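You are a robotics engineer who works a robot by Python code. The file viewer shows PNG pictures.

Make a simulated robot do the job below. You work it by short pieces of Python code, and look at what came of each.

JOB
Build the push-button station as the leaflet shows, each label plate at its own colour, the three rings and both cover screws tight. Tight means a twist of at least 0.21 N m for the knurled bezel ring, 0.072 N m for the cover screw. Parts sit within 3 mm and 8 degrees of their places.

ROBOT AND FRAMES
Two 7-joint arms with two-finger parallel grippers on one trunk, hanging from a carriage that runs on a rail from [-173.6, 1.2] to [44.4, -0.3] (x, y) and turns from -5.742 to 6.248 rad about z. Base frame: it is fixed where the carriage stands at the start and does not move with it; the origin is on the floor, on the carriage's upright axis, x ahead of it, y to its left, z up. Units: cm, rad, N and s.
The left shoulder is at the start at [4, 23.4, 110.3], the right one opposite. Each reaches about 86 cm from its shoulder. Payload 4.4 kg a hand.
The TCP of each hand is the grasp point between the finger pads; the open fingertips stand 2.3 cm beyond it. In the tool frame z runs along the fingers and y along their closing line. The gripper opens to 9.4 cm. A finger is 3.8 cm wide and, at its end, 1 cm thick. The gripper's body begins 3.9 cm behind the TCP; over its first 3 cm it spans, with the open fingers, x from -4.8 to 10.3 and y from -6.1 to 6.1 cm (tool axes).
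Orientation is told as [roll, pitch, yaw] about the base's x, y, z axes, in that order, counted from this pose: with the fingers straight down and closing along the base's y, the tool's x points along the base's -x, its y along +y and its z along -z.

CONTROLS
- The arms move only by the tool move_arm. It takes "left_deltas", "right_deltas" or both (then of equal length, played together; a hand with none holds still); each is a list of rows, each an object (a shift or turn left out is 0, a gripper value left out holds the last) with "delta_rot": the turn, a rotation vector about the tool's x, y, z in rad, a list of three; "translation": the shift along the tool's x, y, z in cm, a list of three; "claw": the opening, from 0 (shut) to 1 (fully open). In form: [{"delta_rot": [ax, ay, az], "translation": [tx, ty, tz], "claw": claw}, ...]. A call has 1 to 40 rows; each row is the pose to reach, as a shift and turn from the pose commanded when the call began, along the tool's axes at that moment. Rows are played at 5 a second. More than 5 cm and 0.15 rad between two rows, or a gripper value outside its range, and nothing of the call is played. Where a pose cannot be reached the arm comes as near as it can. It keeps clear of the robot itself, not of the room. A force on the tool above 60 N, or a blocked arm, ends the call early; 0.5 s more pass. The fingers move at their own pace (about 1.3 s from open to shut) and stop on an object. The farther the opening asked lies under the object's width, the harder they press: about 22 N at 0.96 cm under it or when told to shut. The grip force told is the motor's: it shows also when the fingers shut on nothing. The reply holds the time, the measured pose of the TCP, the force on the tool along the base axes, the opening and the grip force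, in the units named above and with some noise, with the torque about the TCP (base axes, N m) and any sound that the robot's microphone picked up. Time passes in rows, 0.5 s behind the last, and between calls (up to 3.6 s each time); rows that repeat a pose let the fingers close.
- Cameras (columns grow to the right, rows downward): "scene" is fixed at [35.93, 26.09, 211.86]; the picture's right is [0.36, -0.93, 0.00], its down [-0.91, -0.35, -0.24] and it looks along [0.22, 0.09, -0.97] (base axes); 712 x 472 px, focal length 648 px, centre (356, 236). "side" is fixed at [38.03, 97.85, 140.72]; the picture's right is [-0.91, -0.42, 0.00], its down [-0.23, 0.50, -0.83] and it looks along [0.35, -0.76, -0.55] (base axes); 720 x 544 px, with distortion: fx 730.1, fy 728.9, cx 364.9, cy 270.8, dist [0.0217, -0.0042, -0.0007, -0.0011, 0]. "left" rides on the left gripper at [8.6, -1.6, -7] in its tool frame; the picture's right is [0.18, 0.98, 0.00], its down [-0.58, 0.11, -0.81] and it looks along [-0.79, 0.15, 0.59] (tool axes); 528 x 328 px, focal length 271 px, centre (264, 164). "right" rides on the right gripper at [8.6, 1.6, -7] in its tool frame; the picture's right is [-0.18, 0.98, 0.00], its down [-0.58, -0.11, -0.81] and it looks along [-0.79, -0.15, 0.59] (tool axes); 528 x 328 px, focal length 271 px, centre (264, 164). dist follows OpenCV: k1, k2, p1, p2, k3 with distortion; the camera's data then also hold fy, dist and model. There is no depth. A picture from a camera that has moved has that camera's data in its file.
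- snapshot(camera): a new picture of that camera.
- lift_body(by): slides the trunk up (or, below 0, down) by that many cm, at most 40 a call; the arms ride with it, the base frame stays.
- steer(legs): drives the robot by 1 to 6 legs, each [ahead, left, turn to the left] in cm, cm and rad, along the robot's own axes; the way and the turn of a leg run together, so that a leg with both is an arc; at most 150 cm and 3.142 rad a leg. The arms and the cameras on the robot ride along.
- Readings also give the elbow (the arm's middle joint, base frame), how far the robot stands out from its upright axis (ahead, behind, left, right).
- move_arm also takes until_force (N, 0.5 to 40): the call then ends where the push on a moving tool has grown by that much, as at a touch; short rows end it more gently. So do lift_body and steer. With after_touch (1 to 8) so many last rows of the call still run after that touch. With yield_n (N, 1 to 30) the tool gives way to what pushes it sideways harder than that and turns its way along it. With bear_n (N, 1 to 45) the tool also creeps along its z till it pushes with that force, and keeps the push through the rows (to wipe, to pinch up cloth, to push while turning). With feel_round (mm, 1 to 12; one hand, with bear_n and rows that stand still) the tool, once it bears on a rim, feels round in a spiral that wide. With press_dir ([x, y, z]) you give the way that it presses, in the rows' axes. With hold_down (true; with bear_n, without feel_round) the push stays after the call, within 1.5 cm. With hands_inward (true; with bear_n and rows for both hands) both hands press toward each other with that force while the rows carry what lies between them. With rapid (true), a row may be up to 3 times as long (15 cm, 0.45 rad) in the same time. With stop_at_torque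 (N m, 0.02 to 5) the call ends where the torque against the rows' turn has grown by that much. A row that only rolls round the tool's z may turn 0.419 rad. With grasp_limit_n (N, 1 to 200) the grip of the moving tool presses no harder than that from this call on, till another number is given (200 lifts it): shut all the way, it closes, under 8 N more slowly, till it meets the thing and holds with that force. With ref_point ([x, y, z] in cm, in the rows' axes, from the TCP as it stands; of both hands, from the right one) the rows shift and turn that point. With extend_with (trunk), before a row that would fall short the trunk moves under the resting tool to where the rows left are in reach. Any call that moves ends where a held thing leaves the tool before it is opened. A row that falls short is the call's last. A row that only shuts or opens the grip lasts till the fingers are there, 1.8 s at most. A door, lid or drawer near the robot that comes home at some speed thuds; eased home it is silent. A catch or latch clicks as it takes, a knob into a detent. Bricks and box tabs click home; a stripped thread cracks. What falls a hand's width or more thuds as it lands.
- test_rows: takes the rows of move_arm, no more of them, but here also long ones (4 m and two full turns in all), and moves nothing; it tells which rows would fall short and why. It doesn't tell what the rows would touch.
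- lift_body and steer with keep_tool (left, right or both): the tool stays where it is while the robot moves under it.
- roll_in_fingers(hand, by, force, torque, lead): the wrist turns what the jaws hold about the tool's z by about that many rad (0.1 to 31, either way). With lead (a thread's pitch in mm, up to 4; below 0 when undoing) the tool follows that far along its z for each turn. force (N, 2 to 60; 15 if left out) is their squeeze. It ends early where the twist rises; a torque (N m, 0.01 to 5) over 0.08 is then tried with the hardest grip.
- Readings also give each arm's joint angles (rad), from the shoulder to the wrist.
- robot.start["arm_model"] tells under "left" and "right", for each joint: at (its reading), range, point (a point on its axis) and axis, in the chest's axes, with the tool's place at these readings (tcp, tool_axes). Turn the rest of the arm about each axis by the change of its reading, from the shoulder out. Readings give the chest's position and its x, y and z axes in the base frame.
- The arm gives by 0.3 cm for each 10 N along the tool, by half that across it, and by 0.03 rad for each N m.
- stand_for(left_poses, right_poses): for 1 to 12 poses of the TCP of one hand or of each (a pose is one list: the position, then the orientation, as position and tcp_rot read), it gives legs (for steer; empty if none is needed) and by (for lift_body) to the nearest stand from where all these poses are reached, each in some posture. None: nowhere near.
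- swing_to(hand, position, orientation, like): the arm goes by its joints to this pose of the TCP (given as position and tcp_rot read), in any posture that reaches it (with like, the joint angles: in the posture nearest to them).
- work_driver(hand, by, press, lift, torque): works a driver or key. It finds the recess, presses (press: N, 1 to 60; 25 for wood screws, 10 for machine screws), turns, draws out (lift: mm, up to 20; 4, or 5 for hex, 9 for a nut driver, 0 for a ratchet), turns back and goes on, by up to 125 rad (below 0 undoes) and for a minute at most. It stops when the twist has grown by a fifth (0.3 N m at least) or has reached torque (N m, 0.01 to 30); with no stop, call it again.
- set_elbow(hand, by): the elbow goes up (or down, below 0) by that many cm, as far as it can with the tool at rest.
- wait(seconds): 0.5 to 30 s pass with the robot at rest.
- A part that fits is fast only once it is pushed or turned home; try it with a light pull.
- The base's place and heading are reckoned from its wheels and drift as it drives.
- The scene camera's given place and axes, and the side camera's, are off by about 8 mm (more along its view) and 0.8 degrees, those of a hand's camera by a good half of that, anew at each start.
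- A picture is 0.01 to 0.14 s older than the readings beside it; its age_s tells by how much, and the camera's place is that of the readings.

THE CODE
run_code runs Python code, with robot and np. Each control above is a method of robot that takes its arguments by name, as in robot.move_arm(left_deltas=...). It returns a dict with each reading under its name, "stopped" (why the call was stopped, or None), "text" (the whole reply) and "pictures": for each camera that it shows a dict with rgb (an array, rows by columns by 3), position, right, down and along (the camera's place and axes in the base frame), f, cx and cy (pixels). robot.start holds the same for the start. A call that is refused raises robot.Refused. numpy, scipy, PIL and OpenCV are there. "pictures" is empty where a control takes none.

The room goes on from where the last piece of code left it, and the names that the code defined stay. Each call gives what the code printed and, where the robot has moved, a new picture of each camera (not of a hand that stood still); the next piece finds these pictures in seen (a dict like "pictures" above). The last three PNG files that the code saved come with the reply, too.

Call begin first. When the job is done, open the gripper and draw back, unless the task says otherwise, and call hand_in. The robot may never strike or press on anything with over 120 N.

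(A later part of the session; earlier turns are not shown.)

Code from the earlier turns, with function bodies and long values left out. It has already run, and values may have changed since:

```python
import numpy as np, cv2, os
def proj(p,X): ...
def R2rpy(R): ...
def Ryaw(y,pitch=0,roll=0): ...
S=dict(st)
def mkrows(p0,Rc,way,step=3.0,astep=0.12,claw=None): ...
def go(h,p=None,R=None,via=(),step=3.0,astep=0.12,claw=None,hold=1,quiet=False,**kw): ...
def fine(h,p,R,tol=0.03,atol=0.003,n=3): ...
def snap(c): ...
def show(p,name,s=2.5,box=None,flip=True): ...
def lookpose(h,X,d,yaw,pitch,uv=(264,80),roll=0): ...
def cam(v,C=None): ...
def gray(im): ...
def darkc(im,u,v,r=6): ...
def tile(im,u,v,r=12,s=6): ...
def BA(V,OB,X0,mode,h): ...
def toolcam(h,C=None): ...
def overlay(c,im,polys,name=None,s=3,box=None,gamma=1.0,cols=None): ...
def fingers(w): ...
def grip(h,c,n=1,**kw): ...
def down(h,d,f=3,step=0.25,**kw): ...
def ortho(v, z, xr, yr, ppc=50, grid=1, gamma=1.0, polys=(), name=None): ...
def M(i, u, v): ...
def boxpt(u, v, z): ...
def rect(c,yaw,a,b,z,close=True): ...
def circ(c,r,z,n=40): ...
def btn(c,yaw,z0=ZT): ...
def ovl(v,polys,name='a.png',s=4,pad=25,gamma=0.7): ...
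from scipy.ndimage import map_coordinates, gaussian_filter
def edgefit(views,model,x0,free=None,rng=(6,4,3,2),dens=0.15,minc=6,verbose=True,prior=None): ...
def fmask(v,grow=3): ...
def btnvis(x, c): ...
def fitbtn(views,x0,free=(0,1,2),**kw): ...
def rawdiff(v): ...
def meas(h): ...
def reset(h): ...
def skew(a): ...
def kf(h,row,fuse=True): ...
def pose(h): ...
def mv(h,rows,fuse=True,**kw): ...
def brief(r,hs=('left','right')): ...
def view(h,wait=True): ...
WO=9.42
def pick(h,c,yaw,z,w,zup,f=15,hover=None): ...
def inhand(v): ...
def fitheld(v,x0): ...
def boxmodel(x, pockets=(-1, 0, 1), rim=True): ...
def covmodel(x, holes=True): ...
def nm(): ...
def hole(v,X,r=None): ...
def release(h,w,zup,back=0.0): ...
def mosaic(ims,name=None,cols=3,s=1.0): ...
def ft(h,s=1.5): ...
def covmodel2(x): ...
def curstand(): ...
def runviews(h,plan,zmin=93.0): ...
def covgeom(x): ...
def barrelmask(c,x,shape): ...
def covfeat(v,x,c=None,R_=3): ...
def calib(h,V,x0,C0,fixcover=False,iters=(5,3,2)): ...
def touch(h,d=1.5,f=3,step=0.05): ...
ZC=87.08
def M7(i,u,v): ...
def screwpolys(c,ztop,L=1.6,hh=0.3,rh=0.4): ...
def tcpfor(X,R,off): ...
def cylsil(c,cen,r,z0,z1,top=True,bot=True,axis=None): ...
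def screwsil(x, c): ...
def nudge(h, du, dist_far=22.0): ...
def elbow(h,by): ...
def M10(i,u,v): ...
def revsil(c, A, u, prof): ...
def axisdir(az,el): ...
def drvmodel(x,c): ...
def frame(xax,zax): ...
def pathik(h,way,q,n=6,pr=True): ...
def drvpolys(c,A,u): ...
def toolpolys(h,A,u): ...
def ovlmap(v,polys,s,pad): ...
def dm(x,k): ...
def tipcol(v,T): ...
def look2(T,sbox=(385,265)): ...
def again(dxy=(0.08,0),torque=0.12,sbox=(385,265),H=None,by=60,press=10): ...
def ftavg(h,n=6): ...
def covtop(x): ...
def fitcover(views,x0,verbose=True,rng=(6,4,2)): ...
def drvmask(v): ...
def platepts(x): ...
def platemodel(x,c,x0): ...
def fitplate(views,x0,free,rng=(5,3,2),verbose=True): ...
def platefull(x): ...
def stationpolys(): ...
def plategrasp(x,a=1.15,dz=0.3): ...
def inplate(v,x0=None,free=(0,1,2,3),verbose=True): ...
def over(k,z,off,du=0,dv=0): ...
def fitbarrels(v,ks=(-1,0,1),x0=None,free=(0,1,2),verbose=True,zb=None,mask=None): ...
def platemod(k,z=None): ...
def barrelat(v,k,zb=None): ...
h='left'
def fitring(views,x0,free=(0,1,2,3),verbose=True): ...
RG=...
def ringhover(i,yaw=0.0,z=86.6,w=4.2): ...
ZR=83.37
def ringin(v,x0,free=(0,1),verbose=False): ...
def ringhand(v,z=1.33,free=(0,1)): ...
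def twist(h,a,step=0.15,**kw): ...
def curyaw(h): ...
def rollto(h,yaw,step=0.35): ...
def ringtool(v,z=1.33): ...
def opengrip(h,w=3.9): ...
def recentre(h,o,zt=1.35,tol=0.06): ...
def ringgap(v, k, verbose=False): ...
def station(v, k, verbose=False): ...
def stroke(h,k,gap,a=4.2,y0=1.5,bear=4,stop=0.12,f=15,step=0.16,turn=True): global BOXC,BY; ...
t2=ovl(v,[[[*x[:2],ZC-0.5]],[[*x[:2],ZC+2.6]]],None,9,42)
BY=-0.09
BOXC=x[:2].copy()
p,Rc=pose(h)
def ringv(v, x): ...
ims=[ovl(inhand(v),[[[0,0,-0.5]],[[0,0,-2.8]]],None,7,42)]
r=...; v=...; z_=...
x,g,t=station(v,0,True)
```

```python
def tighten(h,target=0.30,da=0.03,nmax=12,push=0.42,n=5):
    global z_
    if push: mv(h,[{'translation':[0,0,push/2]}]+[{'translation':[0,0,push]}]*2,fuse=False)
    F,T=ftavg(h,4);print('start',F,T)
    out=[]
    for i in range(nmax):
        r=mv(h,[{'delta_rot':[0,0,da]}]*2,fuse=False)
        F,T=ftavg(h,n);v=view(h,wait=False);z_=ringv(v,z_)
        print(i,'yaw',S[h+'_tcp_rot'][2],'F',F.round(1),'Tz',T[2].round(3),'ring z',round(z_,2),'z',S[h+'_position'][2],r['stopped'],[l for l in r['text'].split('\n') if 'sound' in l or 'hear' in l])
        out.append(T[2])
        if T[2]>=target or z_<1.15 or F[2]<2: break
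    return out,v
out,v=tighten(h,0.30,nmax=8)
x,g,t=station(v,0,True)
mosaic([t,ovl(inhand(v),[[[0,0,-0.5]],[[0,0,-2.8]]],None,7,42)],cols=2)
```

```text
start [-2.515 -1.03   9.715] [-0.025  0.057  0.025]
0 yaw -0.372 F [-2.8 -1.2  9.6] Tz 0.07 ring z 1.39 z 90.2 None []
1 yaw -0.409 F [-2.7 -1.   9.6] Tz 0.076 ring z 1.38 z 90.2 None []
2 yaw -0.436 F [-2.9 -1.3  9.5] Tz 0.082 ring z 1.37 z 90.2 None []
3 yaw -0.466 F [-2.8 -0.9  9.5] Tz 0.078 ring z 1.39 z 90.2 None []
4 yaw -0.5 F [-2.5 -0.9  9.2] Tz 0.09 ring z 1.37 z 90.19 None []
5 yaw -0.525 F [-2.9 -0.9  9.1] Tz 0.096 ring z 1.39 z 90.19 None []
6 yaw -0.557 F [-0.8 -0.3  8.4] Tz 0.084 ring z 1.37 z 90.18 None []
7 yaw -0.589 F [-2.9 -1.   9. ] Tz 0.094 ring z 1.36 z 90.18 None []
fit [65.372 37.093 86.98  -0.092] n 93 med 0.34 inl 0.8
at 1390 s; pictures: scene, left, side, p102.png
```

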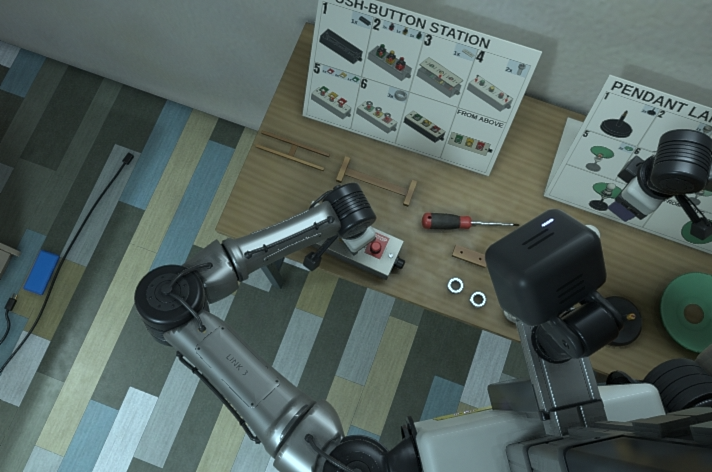

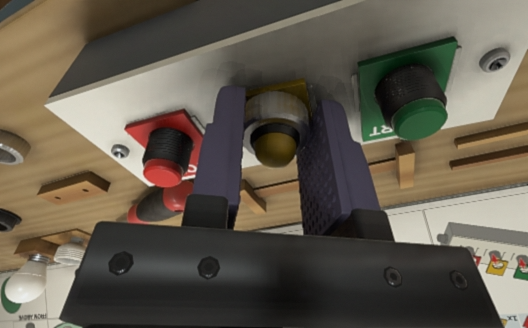

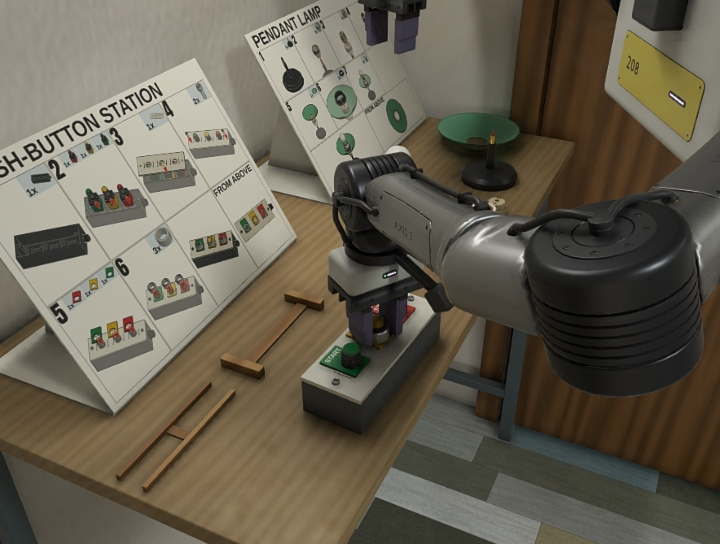

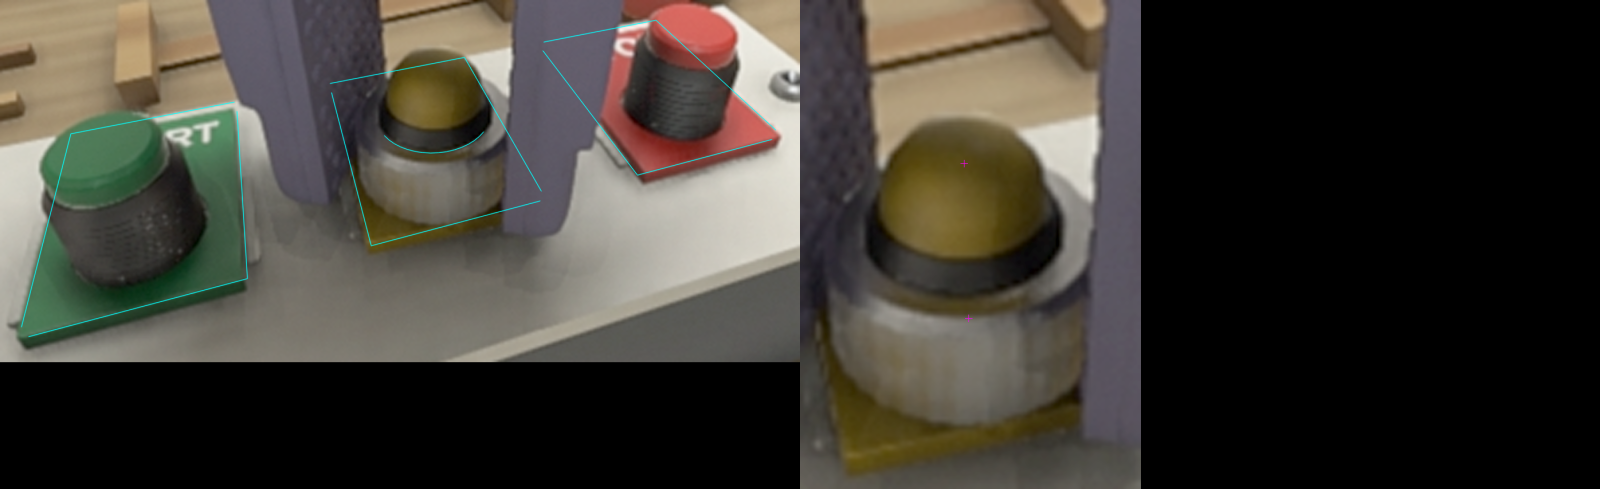

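```python
mv(h,[{'translation':[0,0,-0.2]}]*3,fuse=False)
def tighten(h,target=0.30,da=0.03,nmax=12,push=0.0,n=5,stop=None,zmin=1.15):
    global z_
    if push: mv(h,[{'translation':[0,0,push/2]}]+[{'translation':[0,0,push]}]*2,fuse=False)
    F,T=ftavg(h,4);print('start',F,T)
    out=[]
    for i in range(nmax):
        m=max(1,int(round(da/0.05)))
        rows=[{'delta_rot':[0,0,da*(j+1)/m]} for j in range(m)]
        r=mv(h,rows+rows[-1:],fuse=False,**({'stop_at_torque':stop} if stop else {}))
        F,T=ftavg(h,n);v=view(h,wait=False);z_=ringv(v,z_)
        print(i,'yaw',S[h+'_tcp_rot'][2],'F',F.round(1),'Tz',T[2].round(3),'net',round(T[2]-0.008*F[2],3),'ring z',round(z_,2),'z',S[h+'_position'][2],r['stopped'],[l for l in r['text'].split('\n') if 'sound' in l or 'hear' in l])
        out.append(T[2]-0.008*F[2])
        if out[-1]>=target or z_<zmin or r['stopped'] or abs(S[h+'_joint angles'][6])>2.7: break
    reset(h);v=view(h,wait=False)
    return out,v
out,v=tighten(h,0.06,da=0.25,nmax=10,n=4,stop=0.18)
x,g,t=station(v,0,True)
mosaic([t,ovl(inhand(v),[[[0,0,-0.5]],[[0,0,-2.8]]],None,7,42)],cols=2)
```

```text
start [0.39  0.2   3.567] [-0.025  0.055  0.08 ]
0 yaw -0.833 F [ 0.7 -0.3  3.6] Tz 0.122 net 0.093 ring z 1.35 z 90.17 None []
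fit [65.222 37.086 87.329 -0.095] n 107 med 0.1 inl 0.79
at 1396 s; pictures: scene, left, side, p103.png
```

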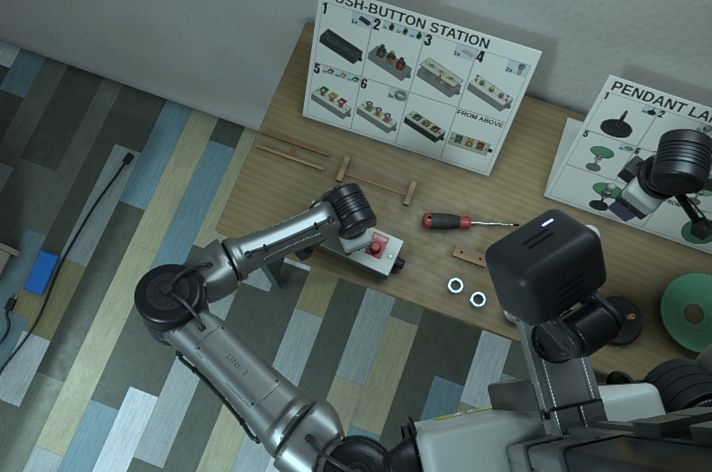

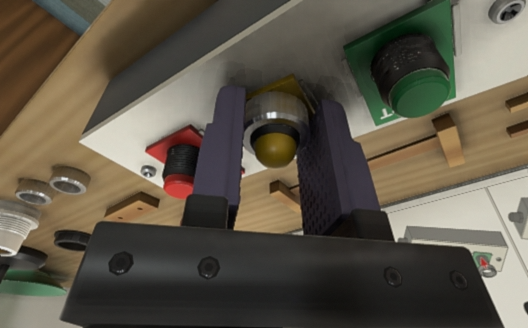

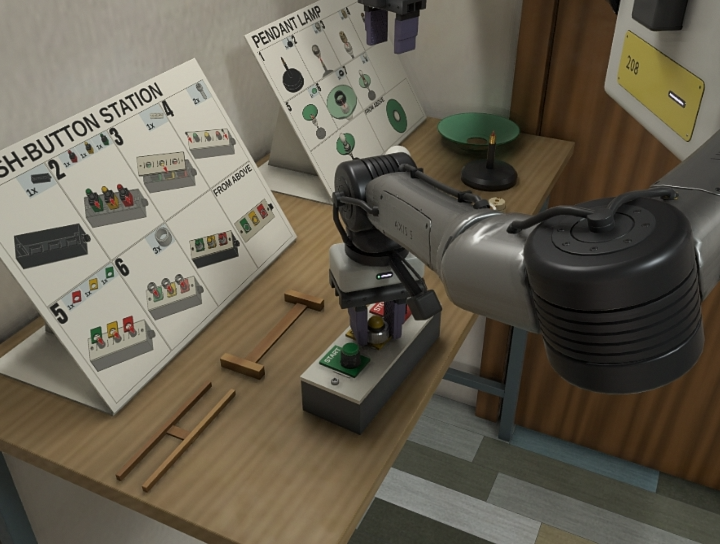

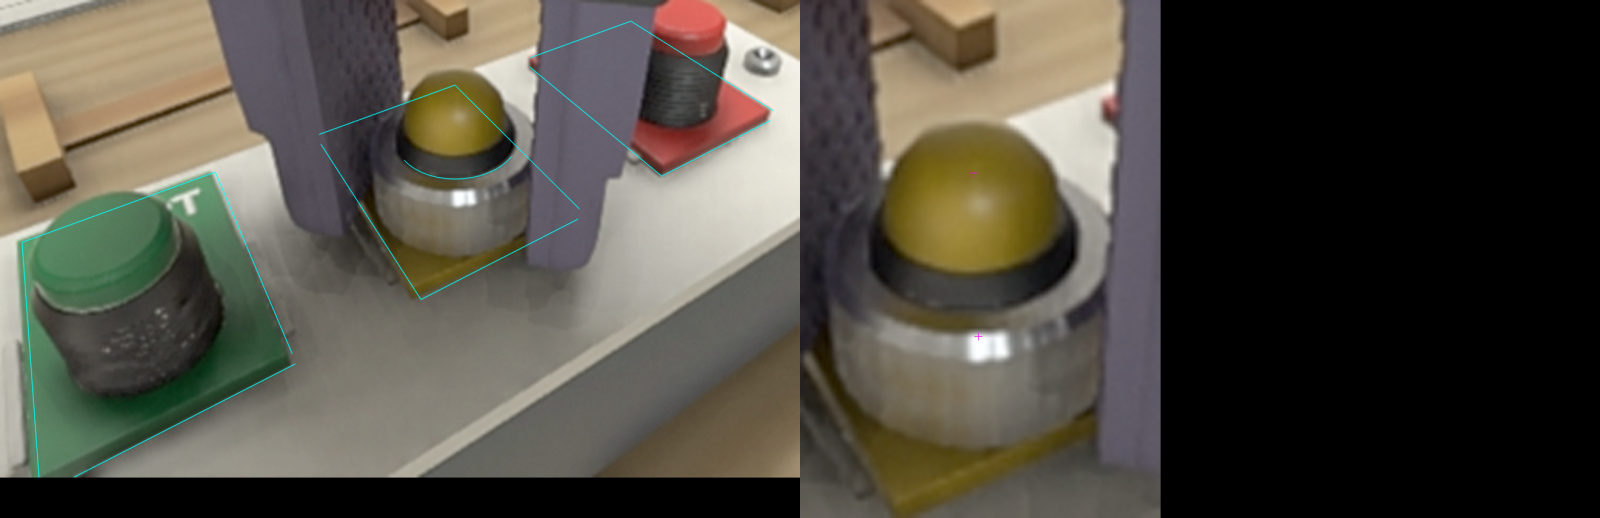

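```python
def boxyaw(v,k):
    w=dict(v);mp,mR=v['mp'];w['tp']=mp;w['tR']=mR
    x,g,t=station(w,k);return x,t
def tighten(h,k,target=0.30,da=0.2,nmax=12,push=0.0,n=5,zmin=1.12,dyaw=0.06):
    global z_,BY
    if push: mv(h,[{'translation':[0,0,push/2]}]+[{'translation':[0,0,push]}]*2,fuse=False)
    F,T=ftavg(h,3);print('start',F,T);by0=BY
    out=[]
    for i in range(nmax):
        m=max(1,int(round(da/0.05)))
        rows=[{'delta_rot':[0,0,da*(j+1)/m]} for j in range(m)]
        r=mv(h,rows+rows[-1:],fuse=False)
        F,T=ftavg(h,n);v=view(h,wait=False);z_=ringv(v,z_);x,t=boxyaw(v,k)
        print(i,'yaw',S[h+'_tcp_rot'][2],'F',F.round(1),'Tz',T[2].round(3),'ring z',round(z_,2),'z',S[h+'_position'][2],'box',x.round(3),r['stopped'],[l for l in r['text'].split('\n') if 'sound' in l or 'hear' in l])
        out.append(T[2]);BY=x[3]
        if out[-1]>=target or z_<zmin or r['stopped'] or abs(S[h+'_joint angles'][6])>2.7 or abs(x[3]-by0)>dyaw: break
    return out,v,t
out,v,t=tighten(h,0,0.29,da=0.2,nmax=6,push=0.16)
mosaic([t,ovl(inhand(v),[[[0,0,-0.5]],[[0,0,-2.8]]],None,7,42)],cols=2)
```

```text
start [ 0.323 -0.517  5.9  ] [-0.043  0.07   0.057]
0 yaw -1.039 F [-0.8 -2.3  4.2] Tz 0.096 ring z 1.49 z 89.98 box [65.174 37.231 87.364 -0.096] None []
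1 yaw -1.236 F [-0.8 -0.5  3. ] Tz 0.1 ring z 1.43 z 89.99 box [65.059 37.221 87.46  -0.114] None []
2 yaw -1.44 F [-0.2 -0.2  3.1] Tz 0.128 ring z 1.43 z 89.98 box [64.78  37.557 87.689 -0.14 ] None []
3 yaw -1.636 F [0.9 0.6 3.3] Tz 0.122 ring z 1.42 z 89.98 box [61.412 42.972 93.378 -0.404] None []
at 1414 s; pictures: scene, left, side, p104.png
```

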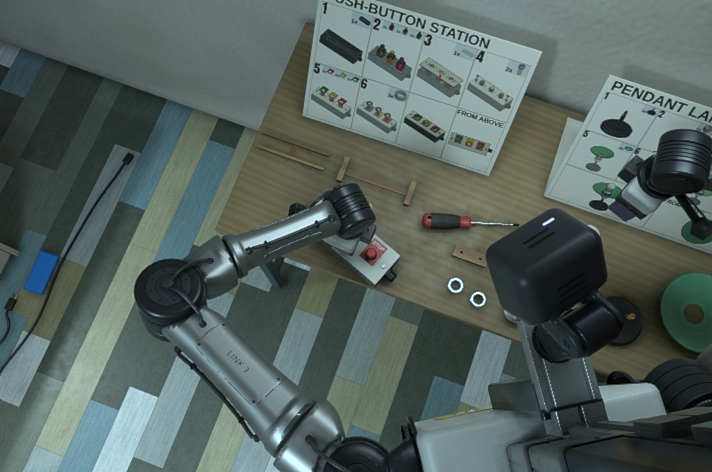

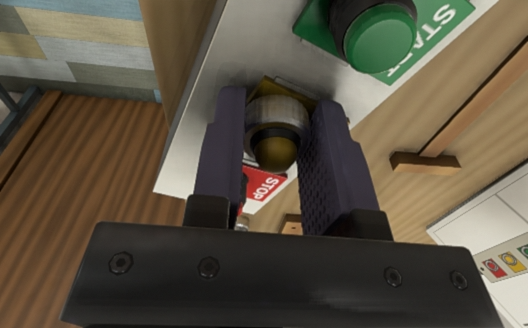

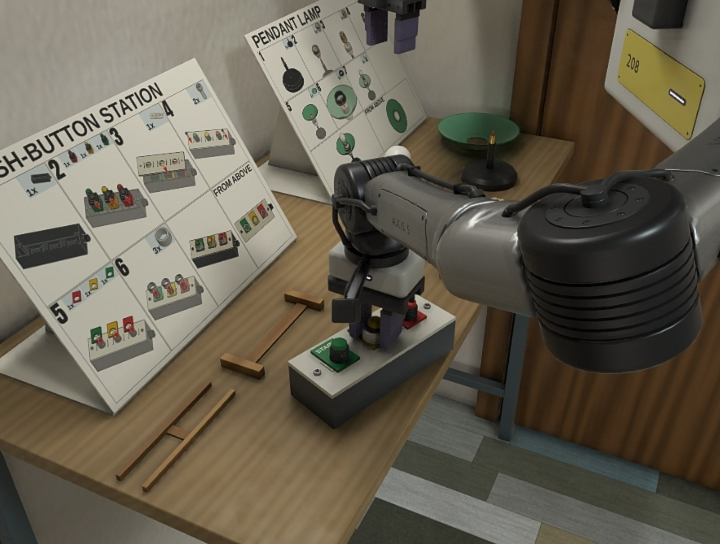

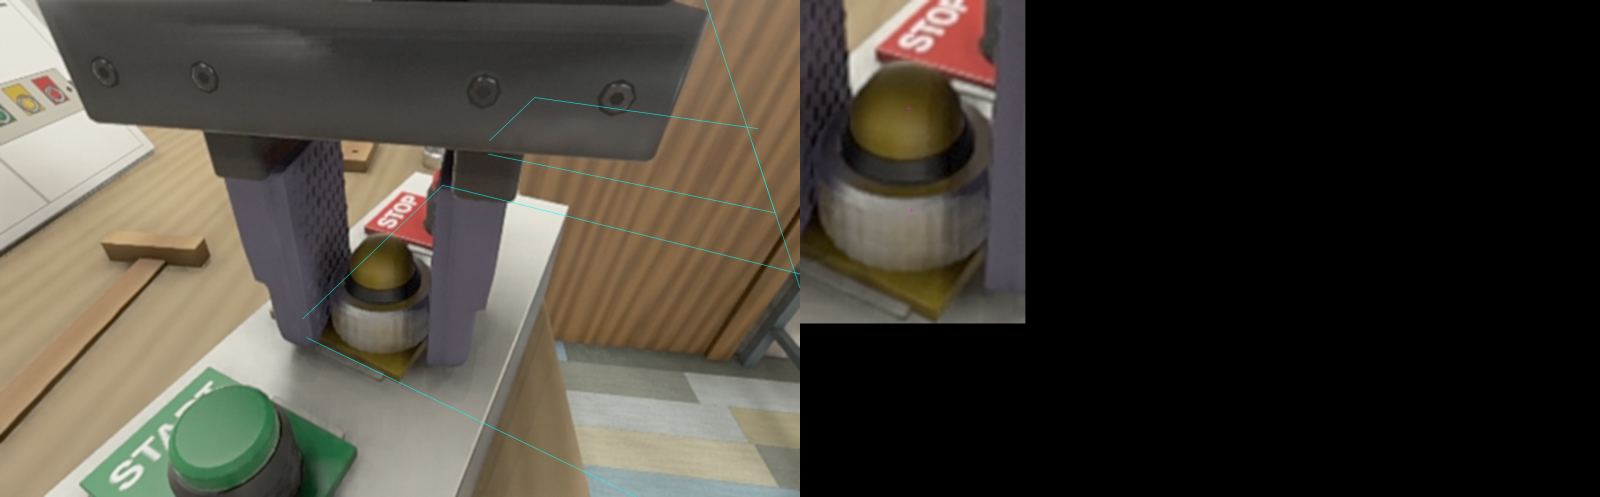

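```python
reset(h);v=fmask(view(h))
def covscore(v,x):
    c=cam(v);im=gaussian_filter(v['rgb'].astype(float),(1,1,0)).mean(2)
    Rr=covtop(x);s=0
    for i in range(4):
        t=np.linspace(0.03,0.97,60)[:,None];A=Rr[i]*(1-t)+Rr[i+1]*t
        mid=(Rr[i]+Rr[i+1])/2;n=np.r_[mid[:2]-x[:2],0];n/=np.linalg.norm(n)
        fr=(A-c['position'])@c['along']>2
        a=proj(c,A-0.3*n);b=proj(c,A+0.3*n)
        ok=fr&(a[:,0]>2)&(a[:,0]<525)&(a[:,1]>2)&(a[:,1]<325)&(b[:,0]>2)&(b[:,0]<525)&(b[:,1]>2)&(b[:,1]<325)
        a=a[ok];b=b[ok]
        ok=~v['mask'][a[:,1].astype(int),a[:,0].astype(int)]&~v['mask'][b[:,1].astype(int),b[:,0].astype(int)]
        a=a[ok];b=b[ok]
        s+=np.clip(map_coordinates(im,a.T[::-1],order=1)-map_coordinates(im,b.T[::-1],order=1),-40,40).sum()
    return s
def findyaw(v,k,lo=-0.7,hi=0.3):
    c=(v['tp']+v['tR']@np.array([0,0,1.5]))[:2];ys=np.arange(lo,hi,0.01)
    sc=[covscore(v,np.array([*(c-5.6*k*np.array([-np.sin(y),np.cos(y)])),y])) for y in ys]
    return ys[int(np.argmax(sc))]
BY=findyaw(v,0);print(BY)
x,g,t=station(v,0,True);BY=x[3];print(g)
mosaic([t],cols=1)
r=mv(h,[{'translation':[0,0,-0.17]}]*3,fuse=False);print(ftavg(h,3))
```

```text
-0.36999999999999966
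fit [65.162 37.327 87.503 -0.375] n 74 med 0.1 inl 0.91
1.1327617256387157
(array([ 0.213,  0.087, -0.07 ]), array([-0.017, -0.017,  0.053]))
at 1416 s; pictures: scene, side, p105.png
```

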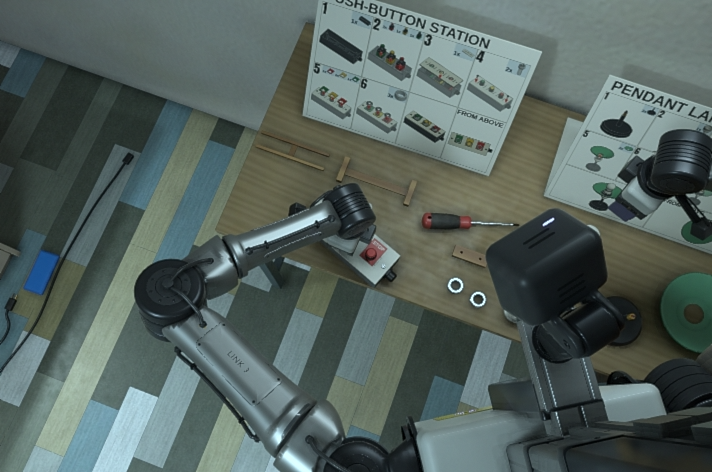

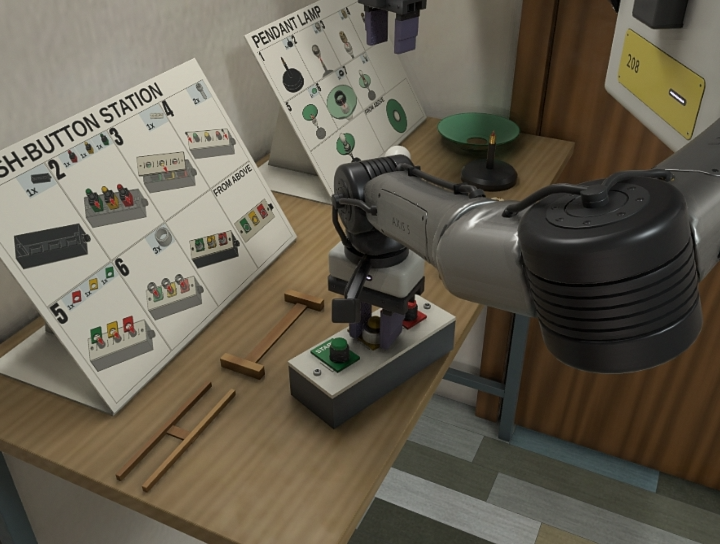

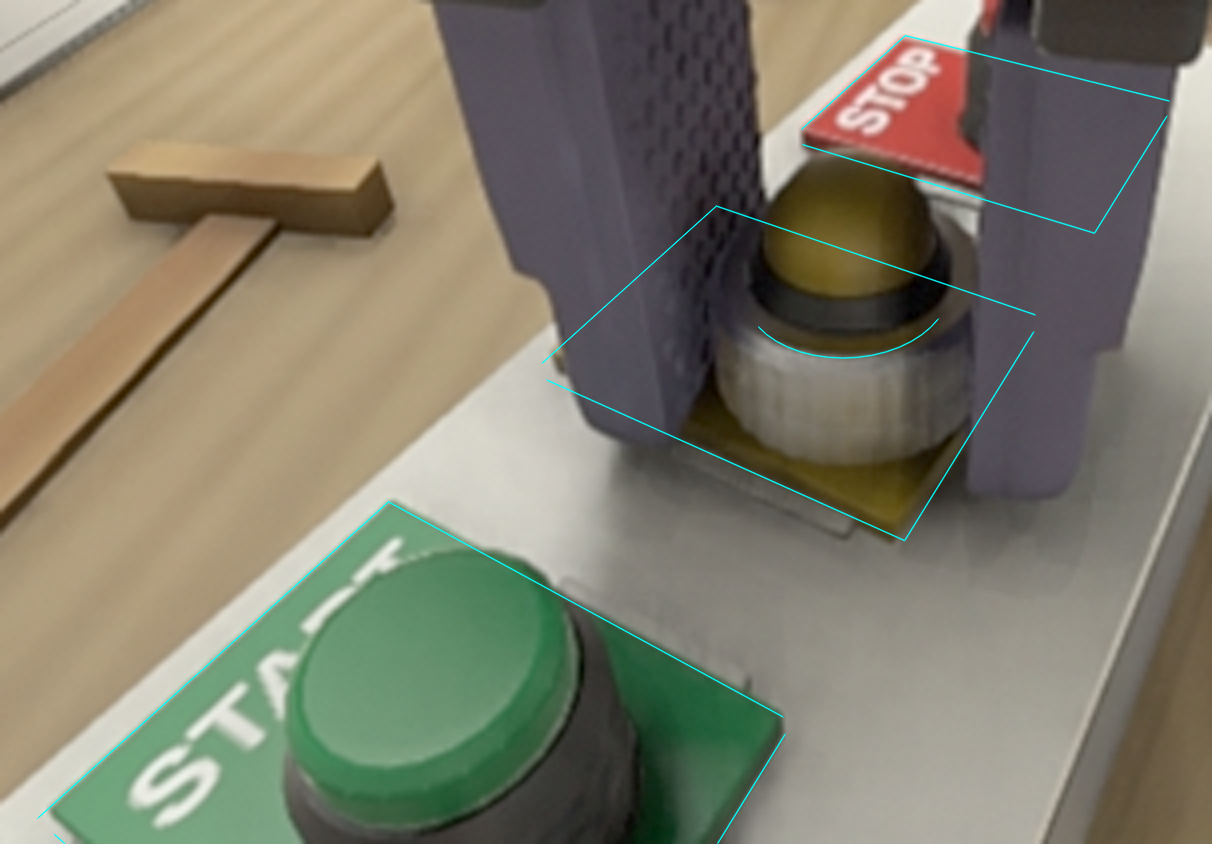

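```python
for a in(-0.15,-0.16):
    r=twist(h,a,step=0.04)
    F,T=ftavg(h,3);reset(h);v=fmask(view(h));BY=findyaw(v,0);x,g,t=station(v,0);print(F,T,BY,x)
BY=x[3];BOXC=x[:2].copy()
mosaic([t],cols=1)
```

```text
t=1418.0 stopped=no
 left: p=[65.16, 37.16, 89.93] est=[65.1  37.24 90.15] rot=[0.005, -0.006, -1.488] F=[0.1, -1.2, -1.0] mean=None T=[0.0, 0.05, -0.02] w=2.93 g=22.6
[ 0.173  0.047 -0.02 ] [ 0.007 -0.007  0.013] -0.22999999999999954 [65.212 37.25  87.449 -0.231]
t=1421.2 stopped=no
 left: p=[65.16, 37.21, 90.0] est=[65.16 37.16 89.93] rot=[0.003, -0.007, -1.332] F=[-0.7, -0.1, 0.1] mean=None T=[-0.01, 0.0, 0.04] w=2.93 g=22.4
[-0.277 -0.013 -0.197] [ 0.02  -0.03   0.003] -0.0799999999999994 [65.127 37.226 87.4   -0.098]
at 1423 s; pictures: scene, left, side, p106.png
```

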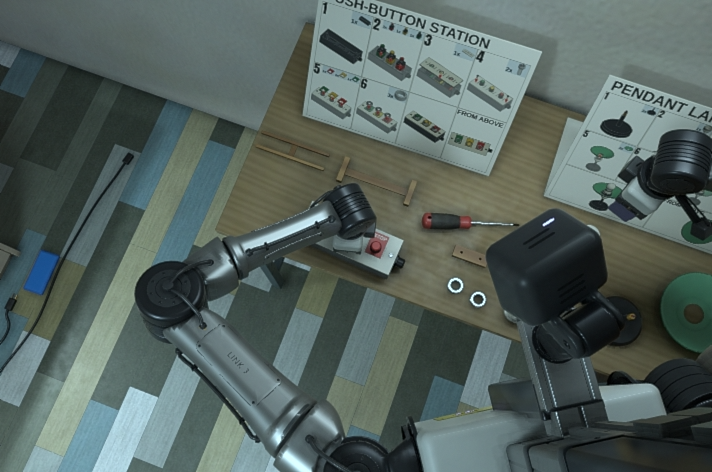

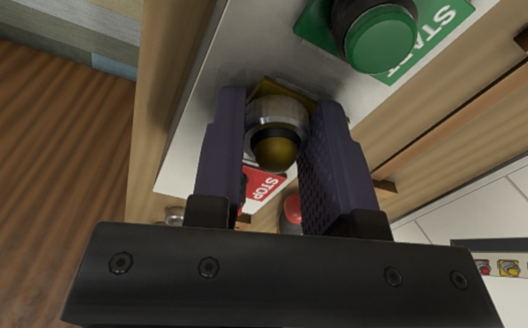

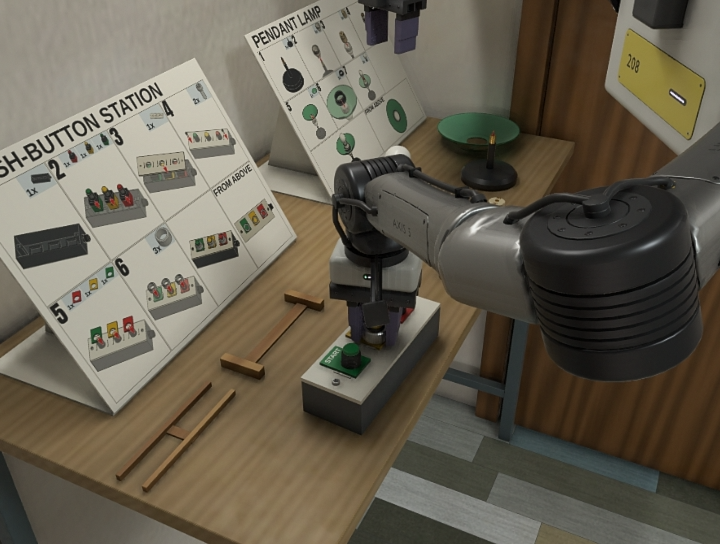

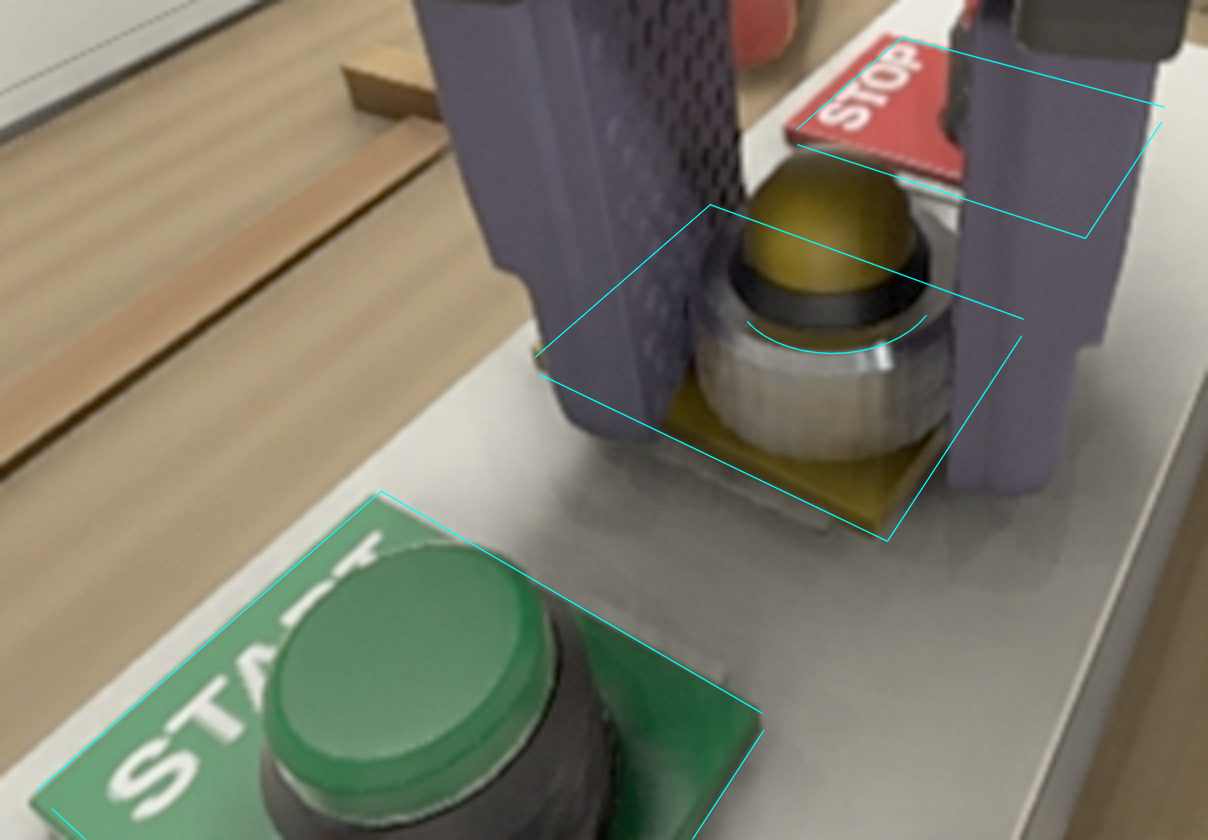

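```python
opengrip(h,4.0);reset(h)
p,Rc=pose(h);go(h,p+[0,0,4.5],Rc,step=1.0,quiet=True)
go(h,[*BOXC,95],Ryaw(-0.3),quiet=True,astep=0.14)
v=fmask(view(h));xc,mc=fitcover([v],[*BOXC,-0.075]);BOXC=xc[:2].copy();BY=xc[2]
t0=ovl(v,[platefull(platemod(k))[0] for k in(-1,0,1)],None,6,20)
RG[1]=np.array([63.98,14.1,ZR,1.117]);RG[2]=np.array([62.95,9.0,ZR,1.117])
def ringpick1(i,yaw):
    c=RG[i][:2];R=Ryaw(yaw);p,Rc=pose(h)
    go(h,[*c,95],R,via=[([p[0],p[1],95],Rc)],step=2.5,claw=4.2/WO,quiet=True)
    go(h,[*c,87.0],R,step=1.5,quiet=True)
    v=fmask(view(h));x=fitring([v],RG[i],free=(0,1));print('ring in tool',v['tR'].T@(x[:3]-v['tp']))
    return v,x
v,x=ringpick1(1,-1.57)
mosaic([t0,ovl(v,[circ(x[:2],x[3],x[2],36)]+cylsil(cam(v),x[:2],1.5,82.0,x[2]-0.15,top=False),None,5,40)],cols=1)
print(S['left_elbow'],S['left_joint angles'])
```

```text
fit [65.114 37.197 -0.073] n 115 med 0.14 inl 1.0
fit [64.058 14.036 83.37   1.117] n 38 med 0.16 inl 1.0
ring in tool [-0.071  0.09   3.641]
[54.95, 44.64, 110.87] [1.358, 0.197, -1.876, 2.058, 1.218, -1.375, -0.19]
at 1434 s; pictures: scene, left, side, p107.png
```

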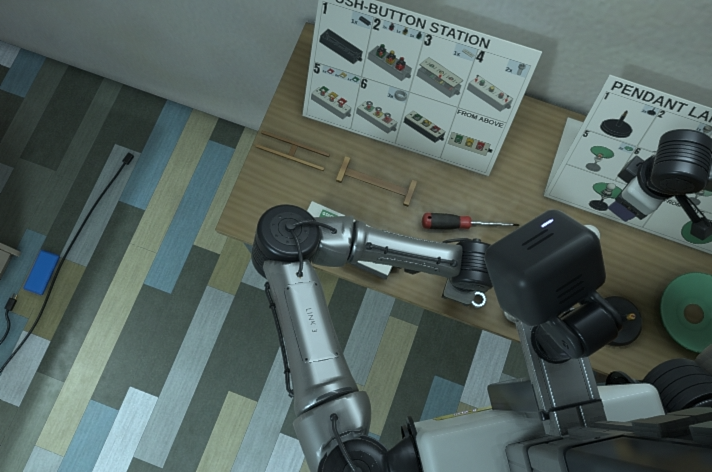

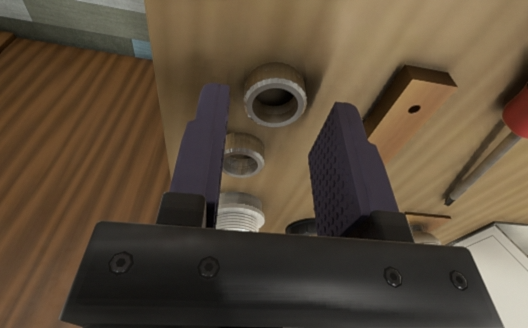

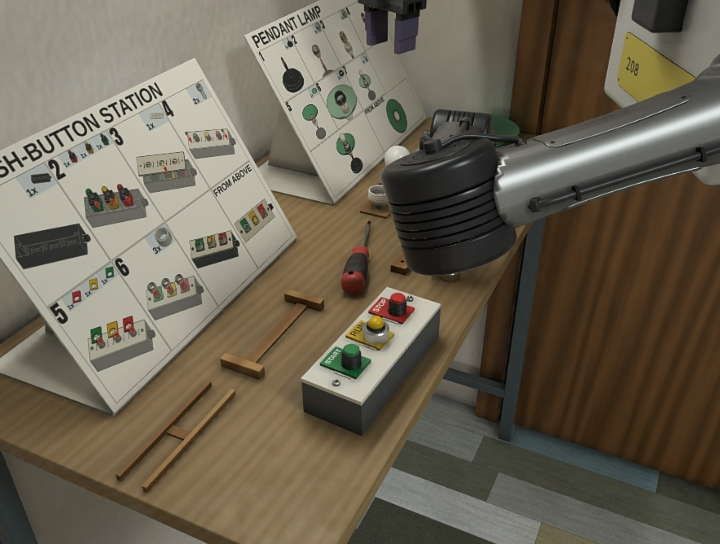

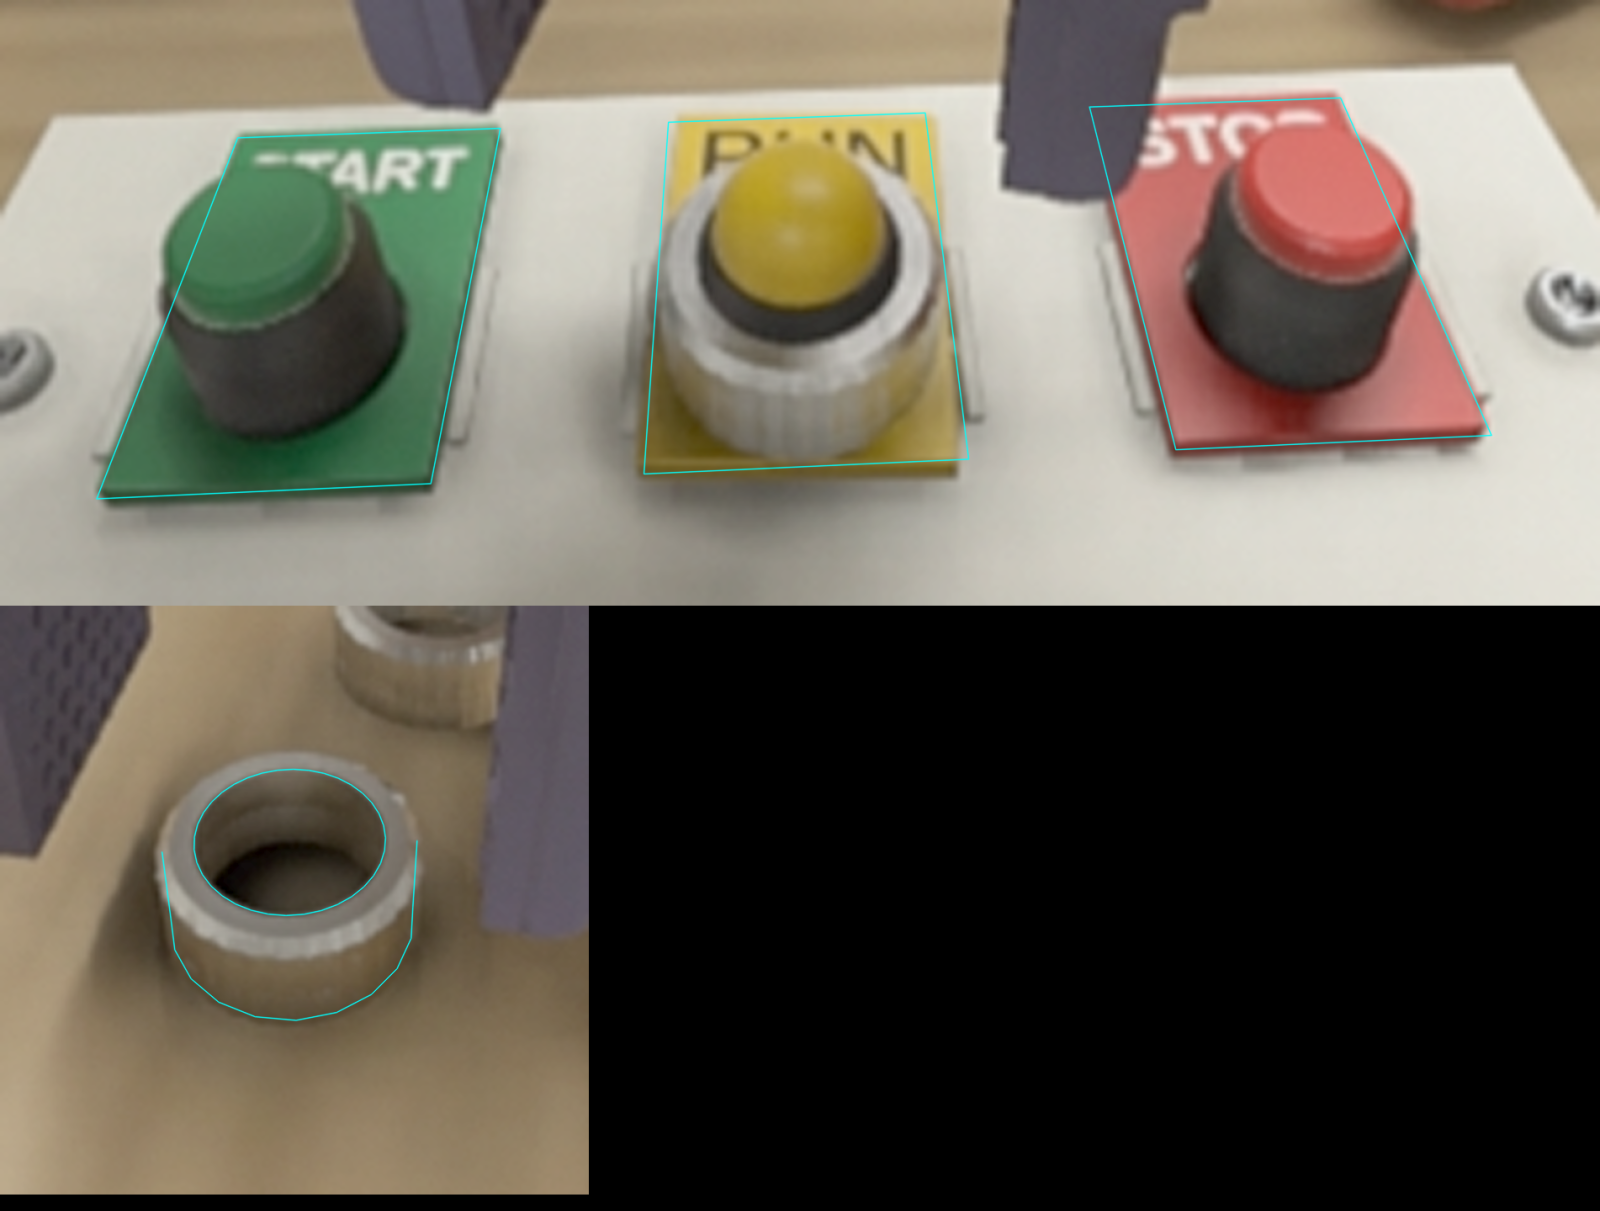

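```python
def ringpick2(x,yaw):
    go(h,[x[0],x[1],84.68],Ryaw(yaw),step=0.5,until_force=3)
    v=fmask(view(h));x,o=ringin(v,x);print('ring in tool',o)
    if abs(o[0])>0.06:
        recentre(h,[o[0],o[1],1.35],tol=0.04);v=fmask(view(h));x,o=ringin(v,x);print('ring in tool',o)
    r=mv(h,[{'claw':0}]*2,grasp_limit_n=15);brief(r,(h,))
    p,Rc=pose(h);go(h,p+[0,0,2],Rc,step=0.7,quiet=True)
    v=fmask(view(h));o=ringhand(v);print(o,ringhand(v,free=(0,1,2)))
    return np.array([o[0],o[1],2.7])
def ringover(k,ro):
    R=Ryaw(BY);p,Rc=pose(h)
    T=tcpfor(boxpt(0,5.6*k,ZC+2.5+0.6),R,ro)
    go(h,[T[0],T[1],95.5],R,via=[([p[0],p[1],95.5],Rc)],step=2.5,quiet=True)
    go(h,T,R,step=1.0,quiet=True)
    v=fmask(view(h))
    cc,pl=barrelat(v,k,zb=ZC+0.3);p,Rc=pose(h);print('barrel',cc,'ring',p+Rc@ro)
    t=ovl(v,pl,None,7,45)
    if np.linalg.norm(cc-(p+Rc@ro)[:2])>0.3: return [t],cc
    T=tcpfor([cc[0],cc[1],ZC+2.0+0.25],R,ro)
    go(h,T,R,step=0.3,until_force=2)
    v=fmask(view(h))
    cc,pl=barrelat(v,k,zb=ZC+0.3);p,Rc=pose(h);print('barrel',cc,'ring',p+Rc@ro)
    return [t,ovl(v,pl+[[[*cc,ZC+3]]],None,7,35)],cc
ro=ringpick2(x,-1.57)
ims,cc=ringover(-1,ro)
mosaic(ims,cols=2)
```

```text
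t=1435.6 stopped=no
 left: p=[64.13, 14.18, 84.71] est=[64.08 14.08 84.69] rot=[-0.003, 0.005, -1.567] F=[0.1, 0.1, -0.4] mean=None T=[-0.02, 0.0, 0.01] w=4.25 g=0.0
ring in tool [ 0.03  -0.054  1.317]
t=1437.3 stopped=no
 left: p=[64.12, 14.2, 84.7] est=[64.08 14.08 84.69] rot=[0.002, -0.004, -1.568] F=[-0.3, -1.0, -0.6] mean=[-0.1, 0.25, 0.01] T=[-0.01, 0.0, 0.01] w=3.02 g=14.2
fit [-0.02   0.038 -1.33   1.117] n 12 med 0.06 inl 1.0
fit [-0.103  0.008 -1.26   1.117] n 13 med 0.02 inl 1.0
[0.02  0.038 1.33 ] [0.103 0.008 1.26 ]
fit [65.233 37.338 -0.073  1.129] n 23 med 0.16 inl 0.91
barrel [64.826 31.753] ring [64.709 31.641 90.204]
t=1445.4 stopped=no
 left: p=[64.82, 31.74, 91.89] est=[64.84 31.72 91.99] rot=[-0.002, -0.001, -0.072] F=[-0.8, -0.8, -0.2] mean=None T=[0.01, 0.01, -0.03] w=3.02 g=14.9
fit [64.269 37.001 -0.073  1.129] n 8 med 0.04 inl 1.0
barrel [63.863 31.416] ring [64.82  31.76  89.293]
at 1446 s; pictures: scene, left, side, p108.png
```

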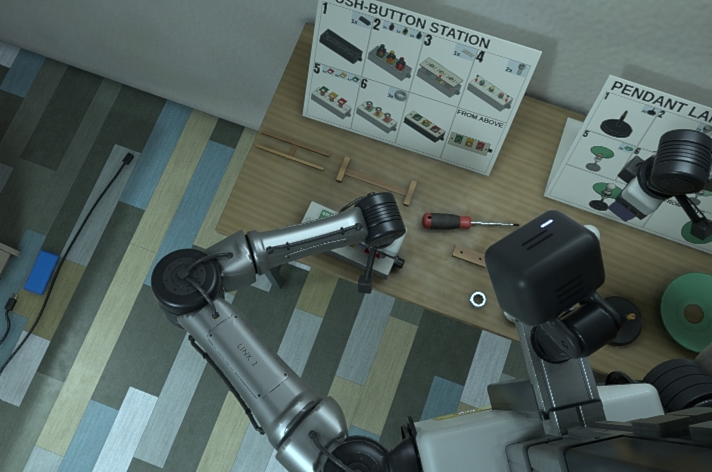

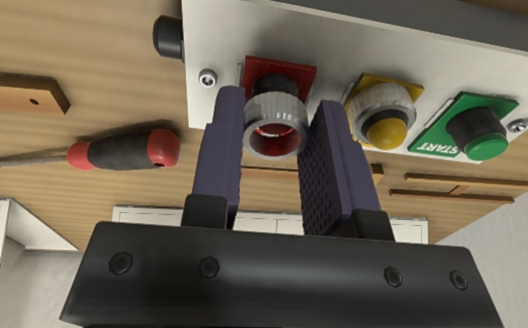

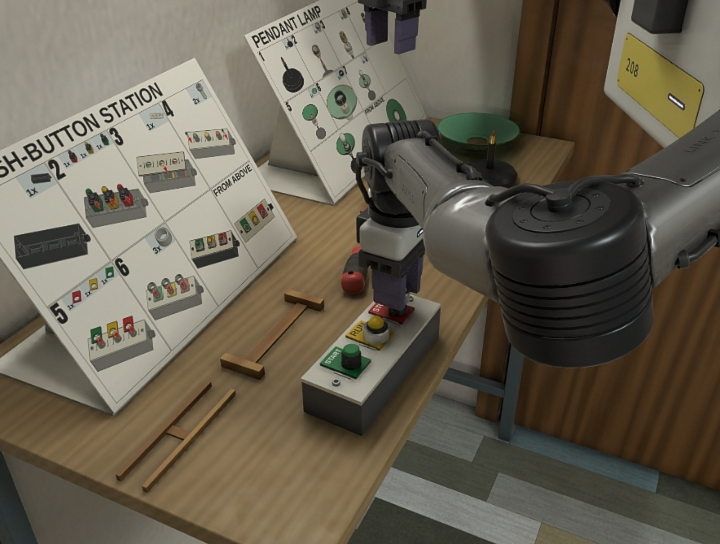

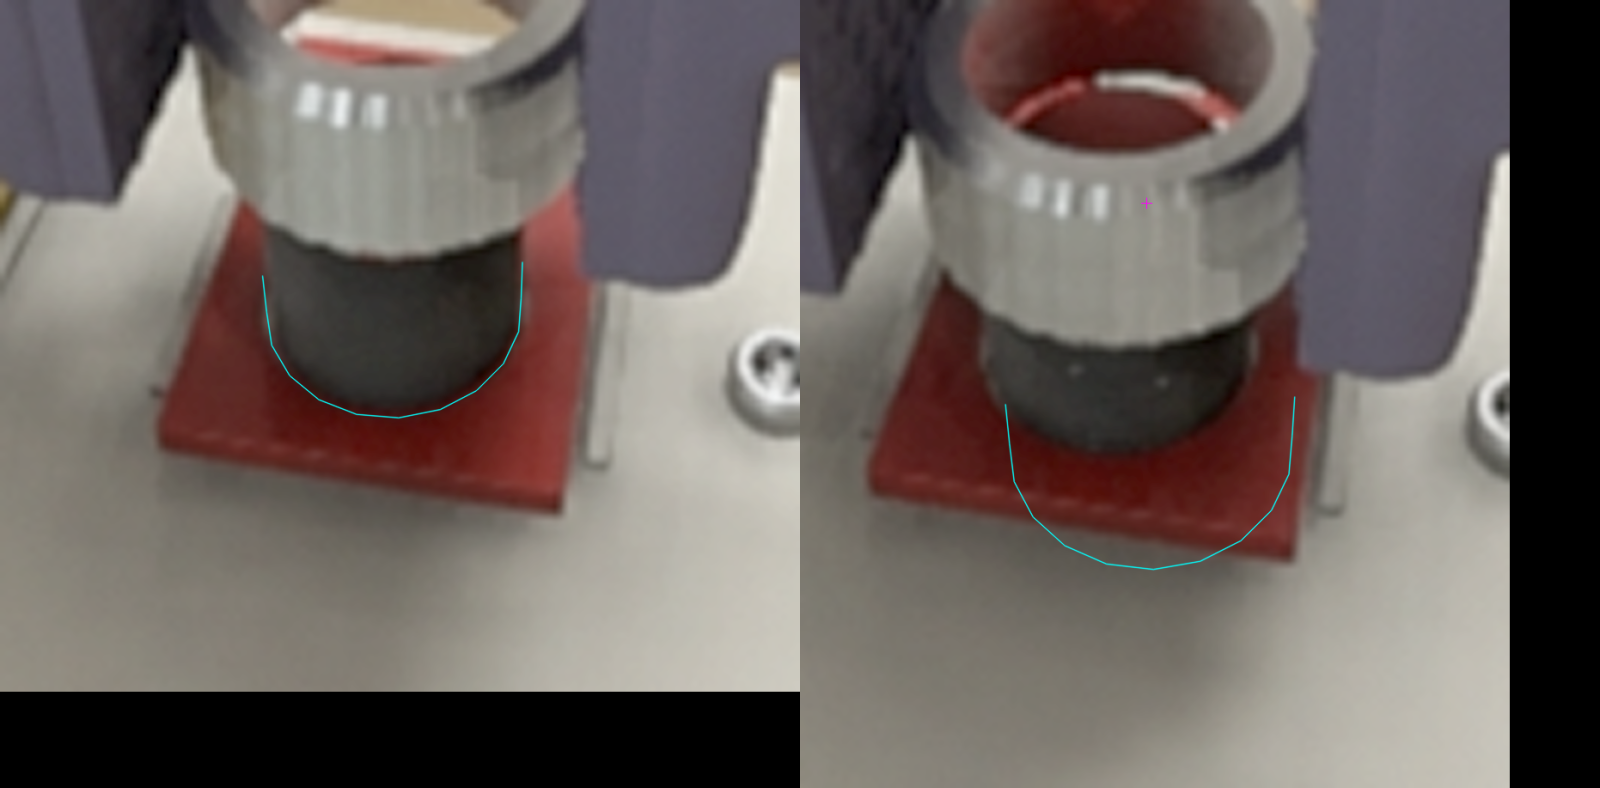

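```python
def barrelat2(v,c0,zb):
    c=cam(v);w=dict(v);w['mask']=None
    def model(x,k): return cylsil(c,x[:2],1.129,zb,zb+0.4,top=False)
    x=edgefit([w],model,np.array(c0,float),rng=(3,2),dens=0.1,minc=12,prior=[0.5,0.5]);return x,model(x,0)
v=fmask(view(h));p,Rc=pose(h)
o=ringhand(v);print(o,ringhand(v,free=(0,1,2)))
cc,pl=barrelat2(v,p[:2],ZC+0.3);print('barrel',cc,'ring',p+Rc@o)
x,g,t=station(v,-1,True)
mosaic([ovl(v,pl+[[[*cc,ZC+4.5]]],None,7,35),t],cols=2)
```

```text
fit [-0.011  0.005 -1.33   1.117] n 32 med 0.16 inl 0.97
fit [ 0.056  0.016 -1.392  1.117] n 33 med 0.09 inl 0.97
[0.011 0.005 1.33 ] [-0.056  0.016  1.392]
fit [64.717 31.827] n 18 med 0.22 inl 0.83
barrel [64.717 31.827] ring [64.826 31.726 90.663]
fit [64.666 31.75  87.554 -0.074] n 169 med 0.17 inl 0.8
at 1446 s; pictures: scene, side, p109.png
```

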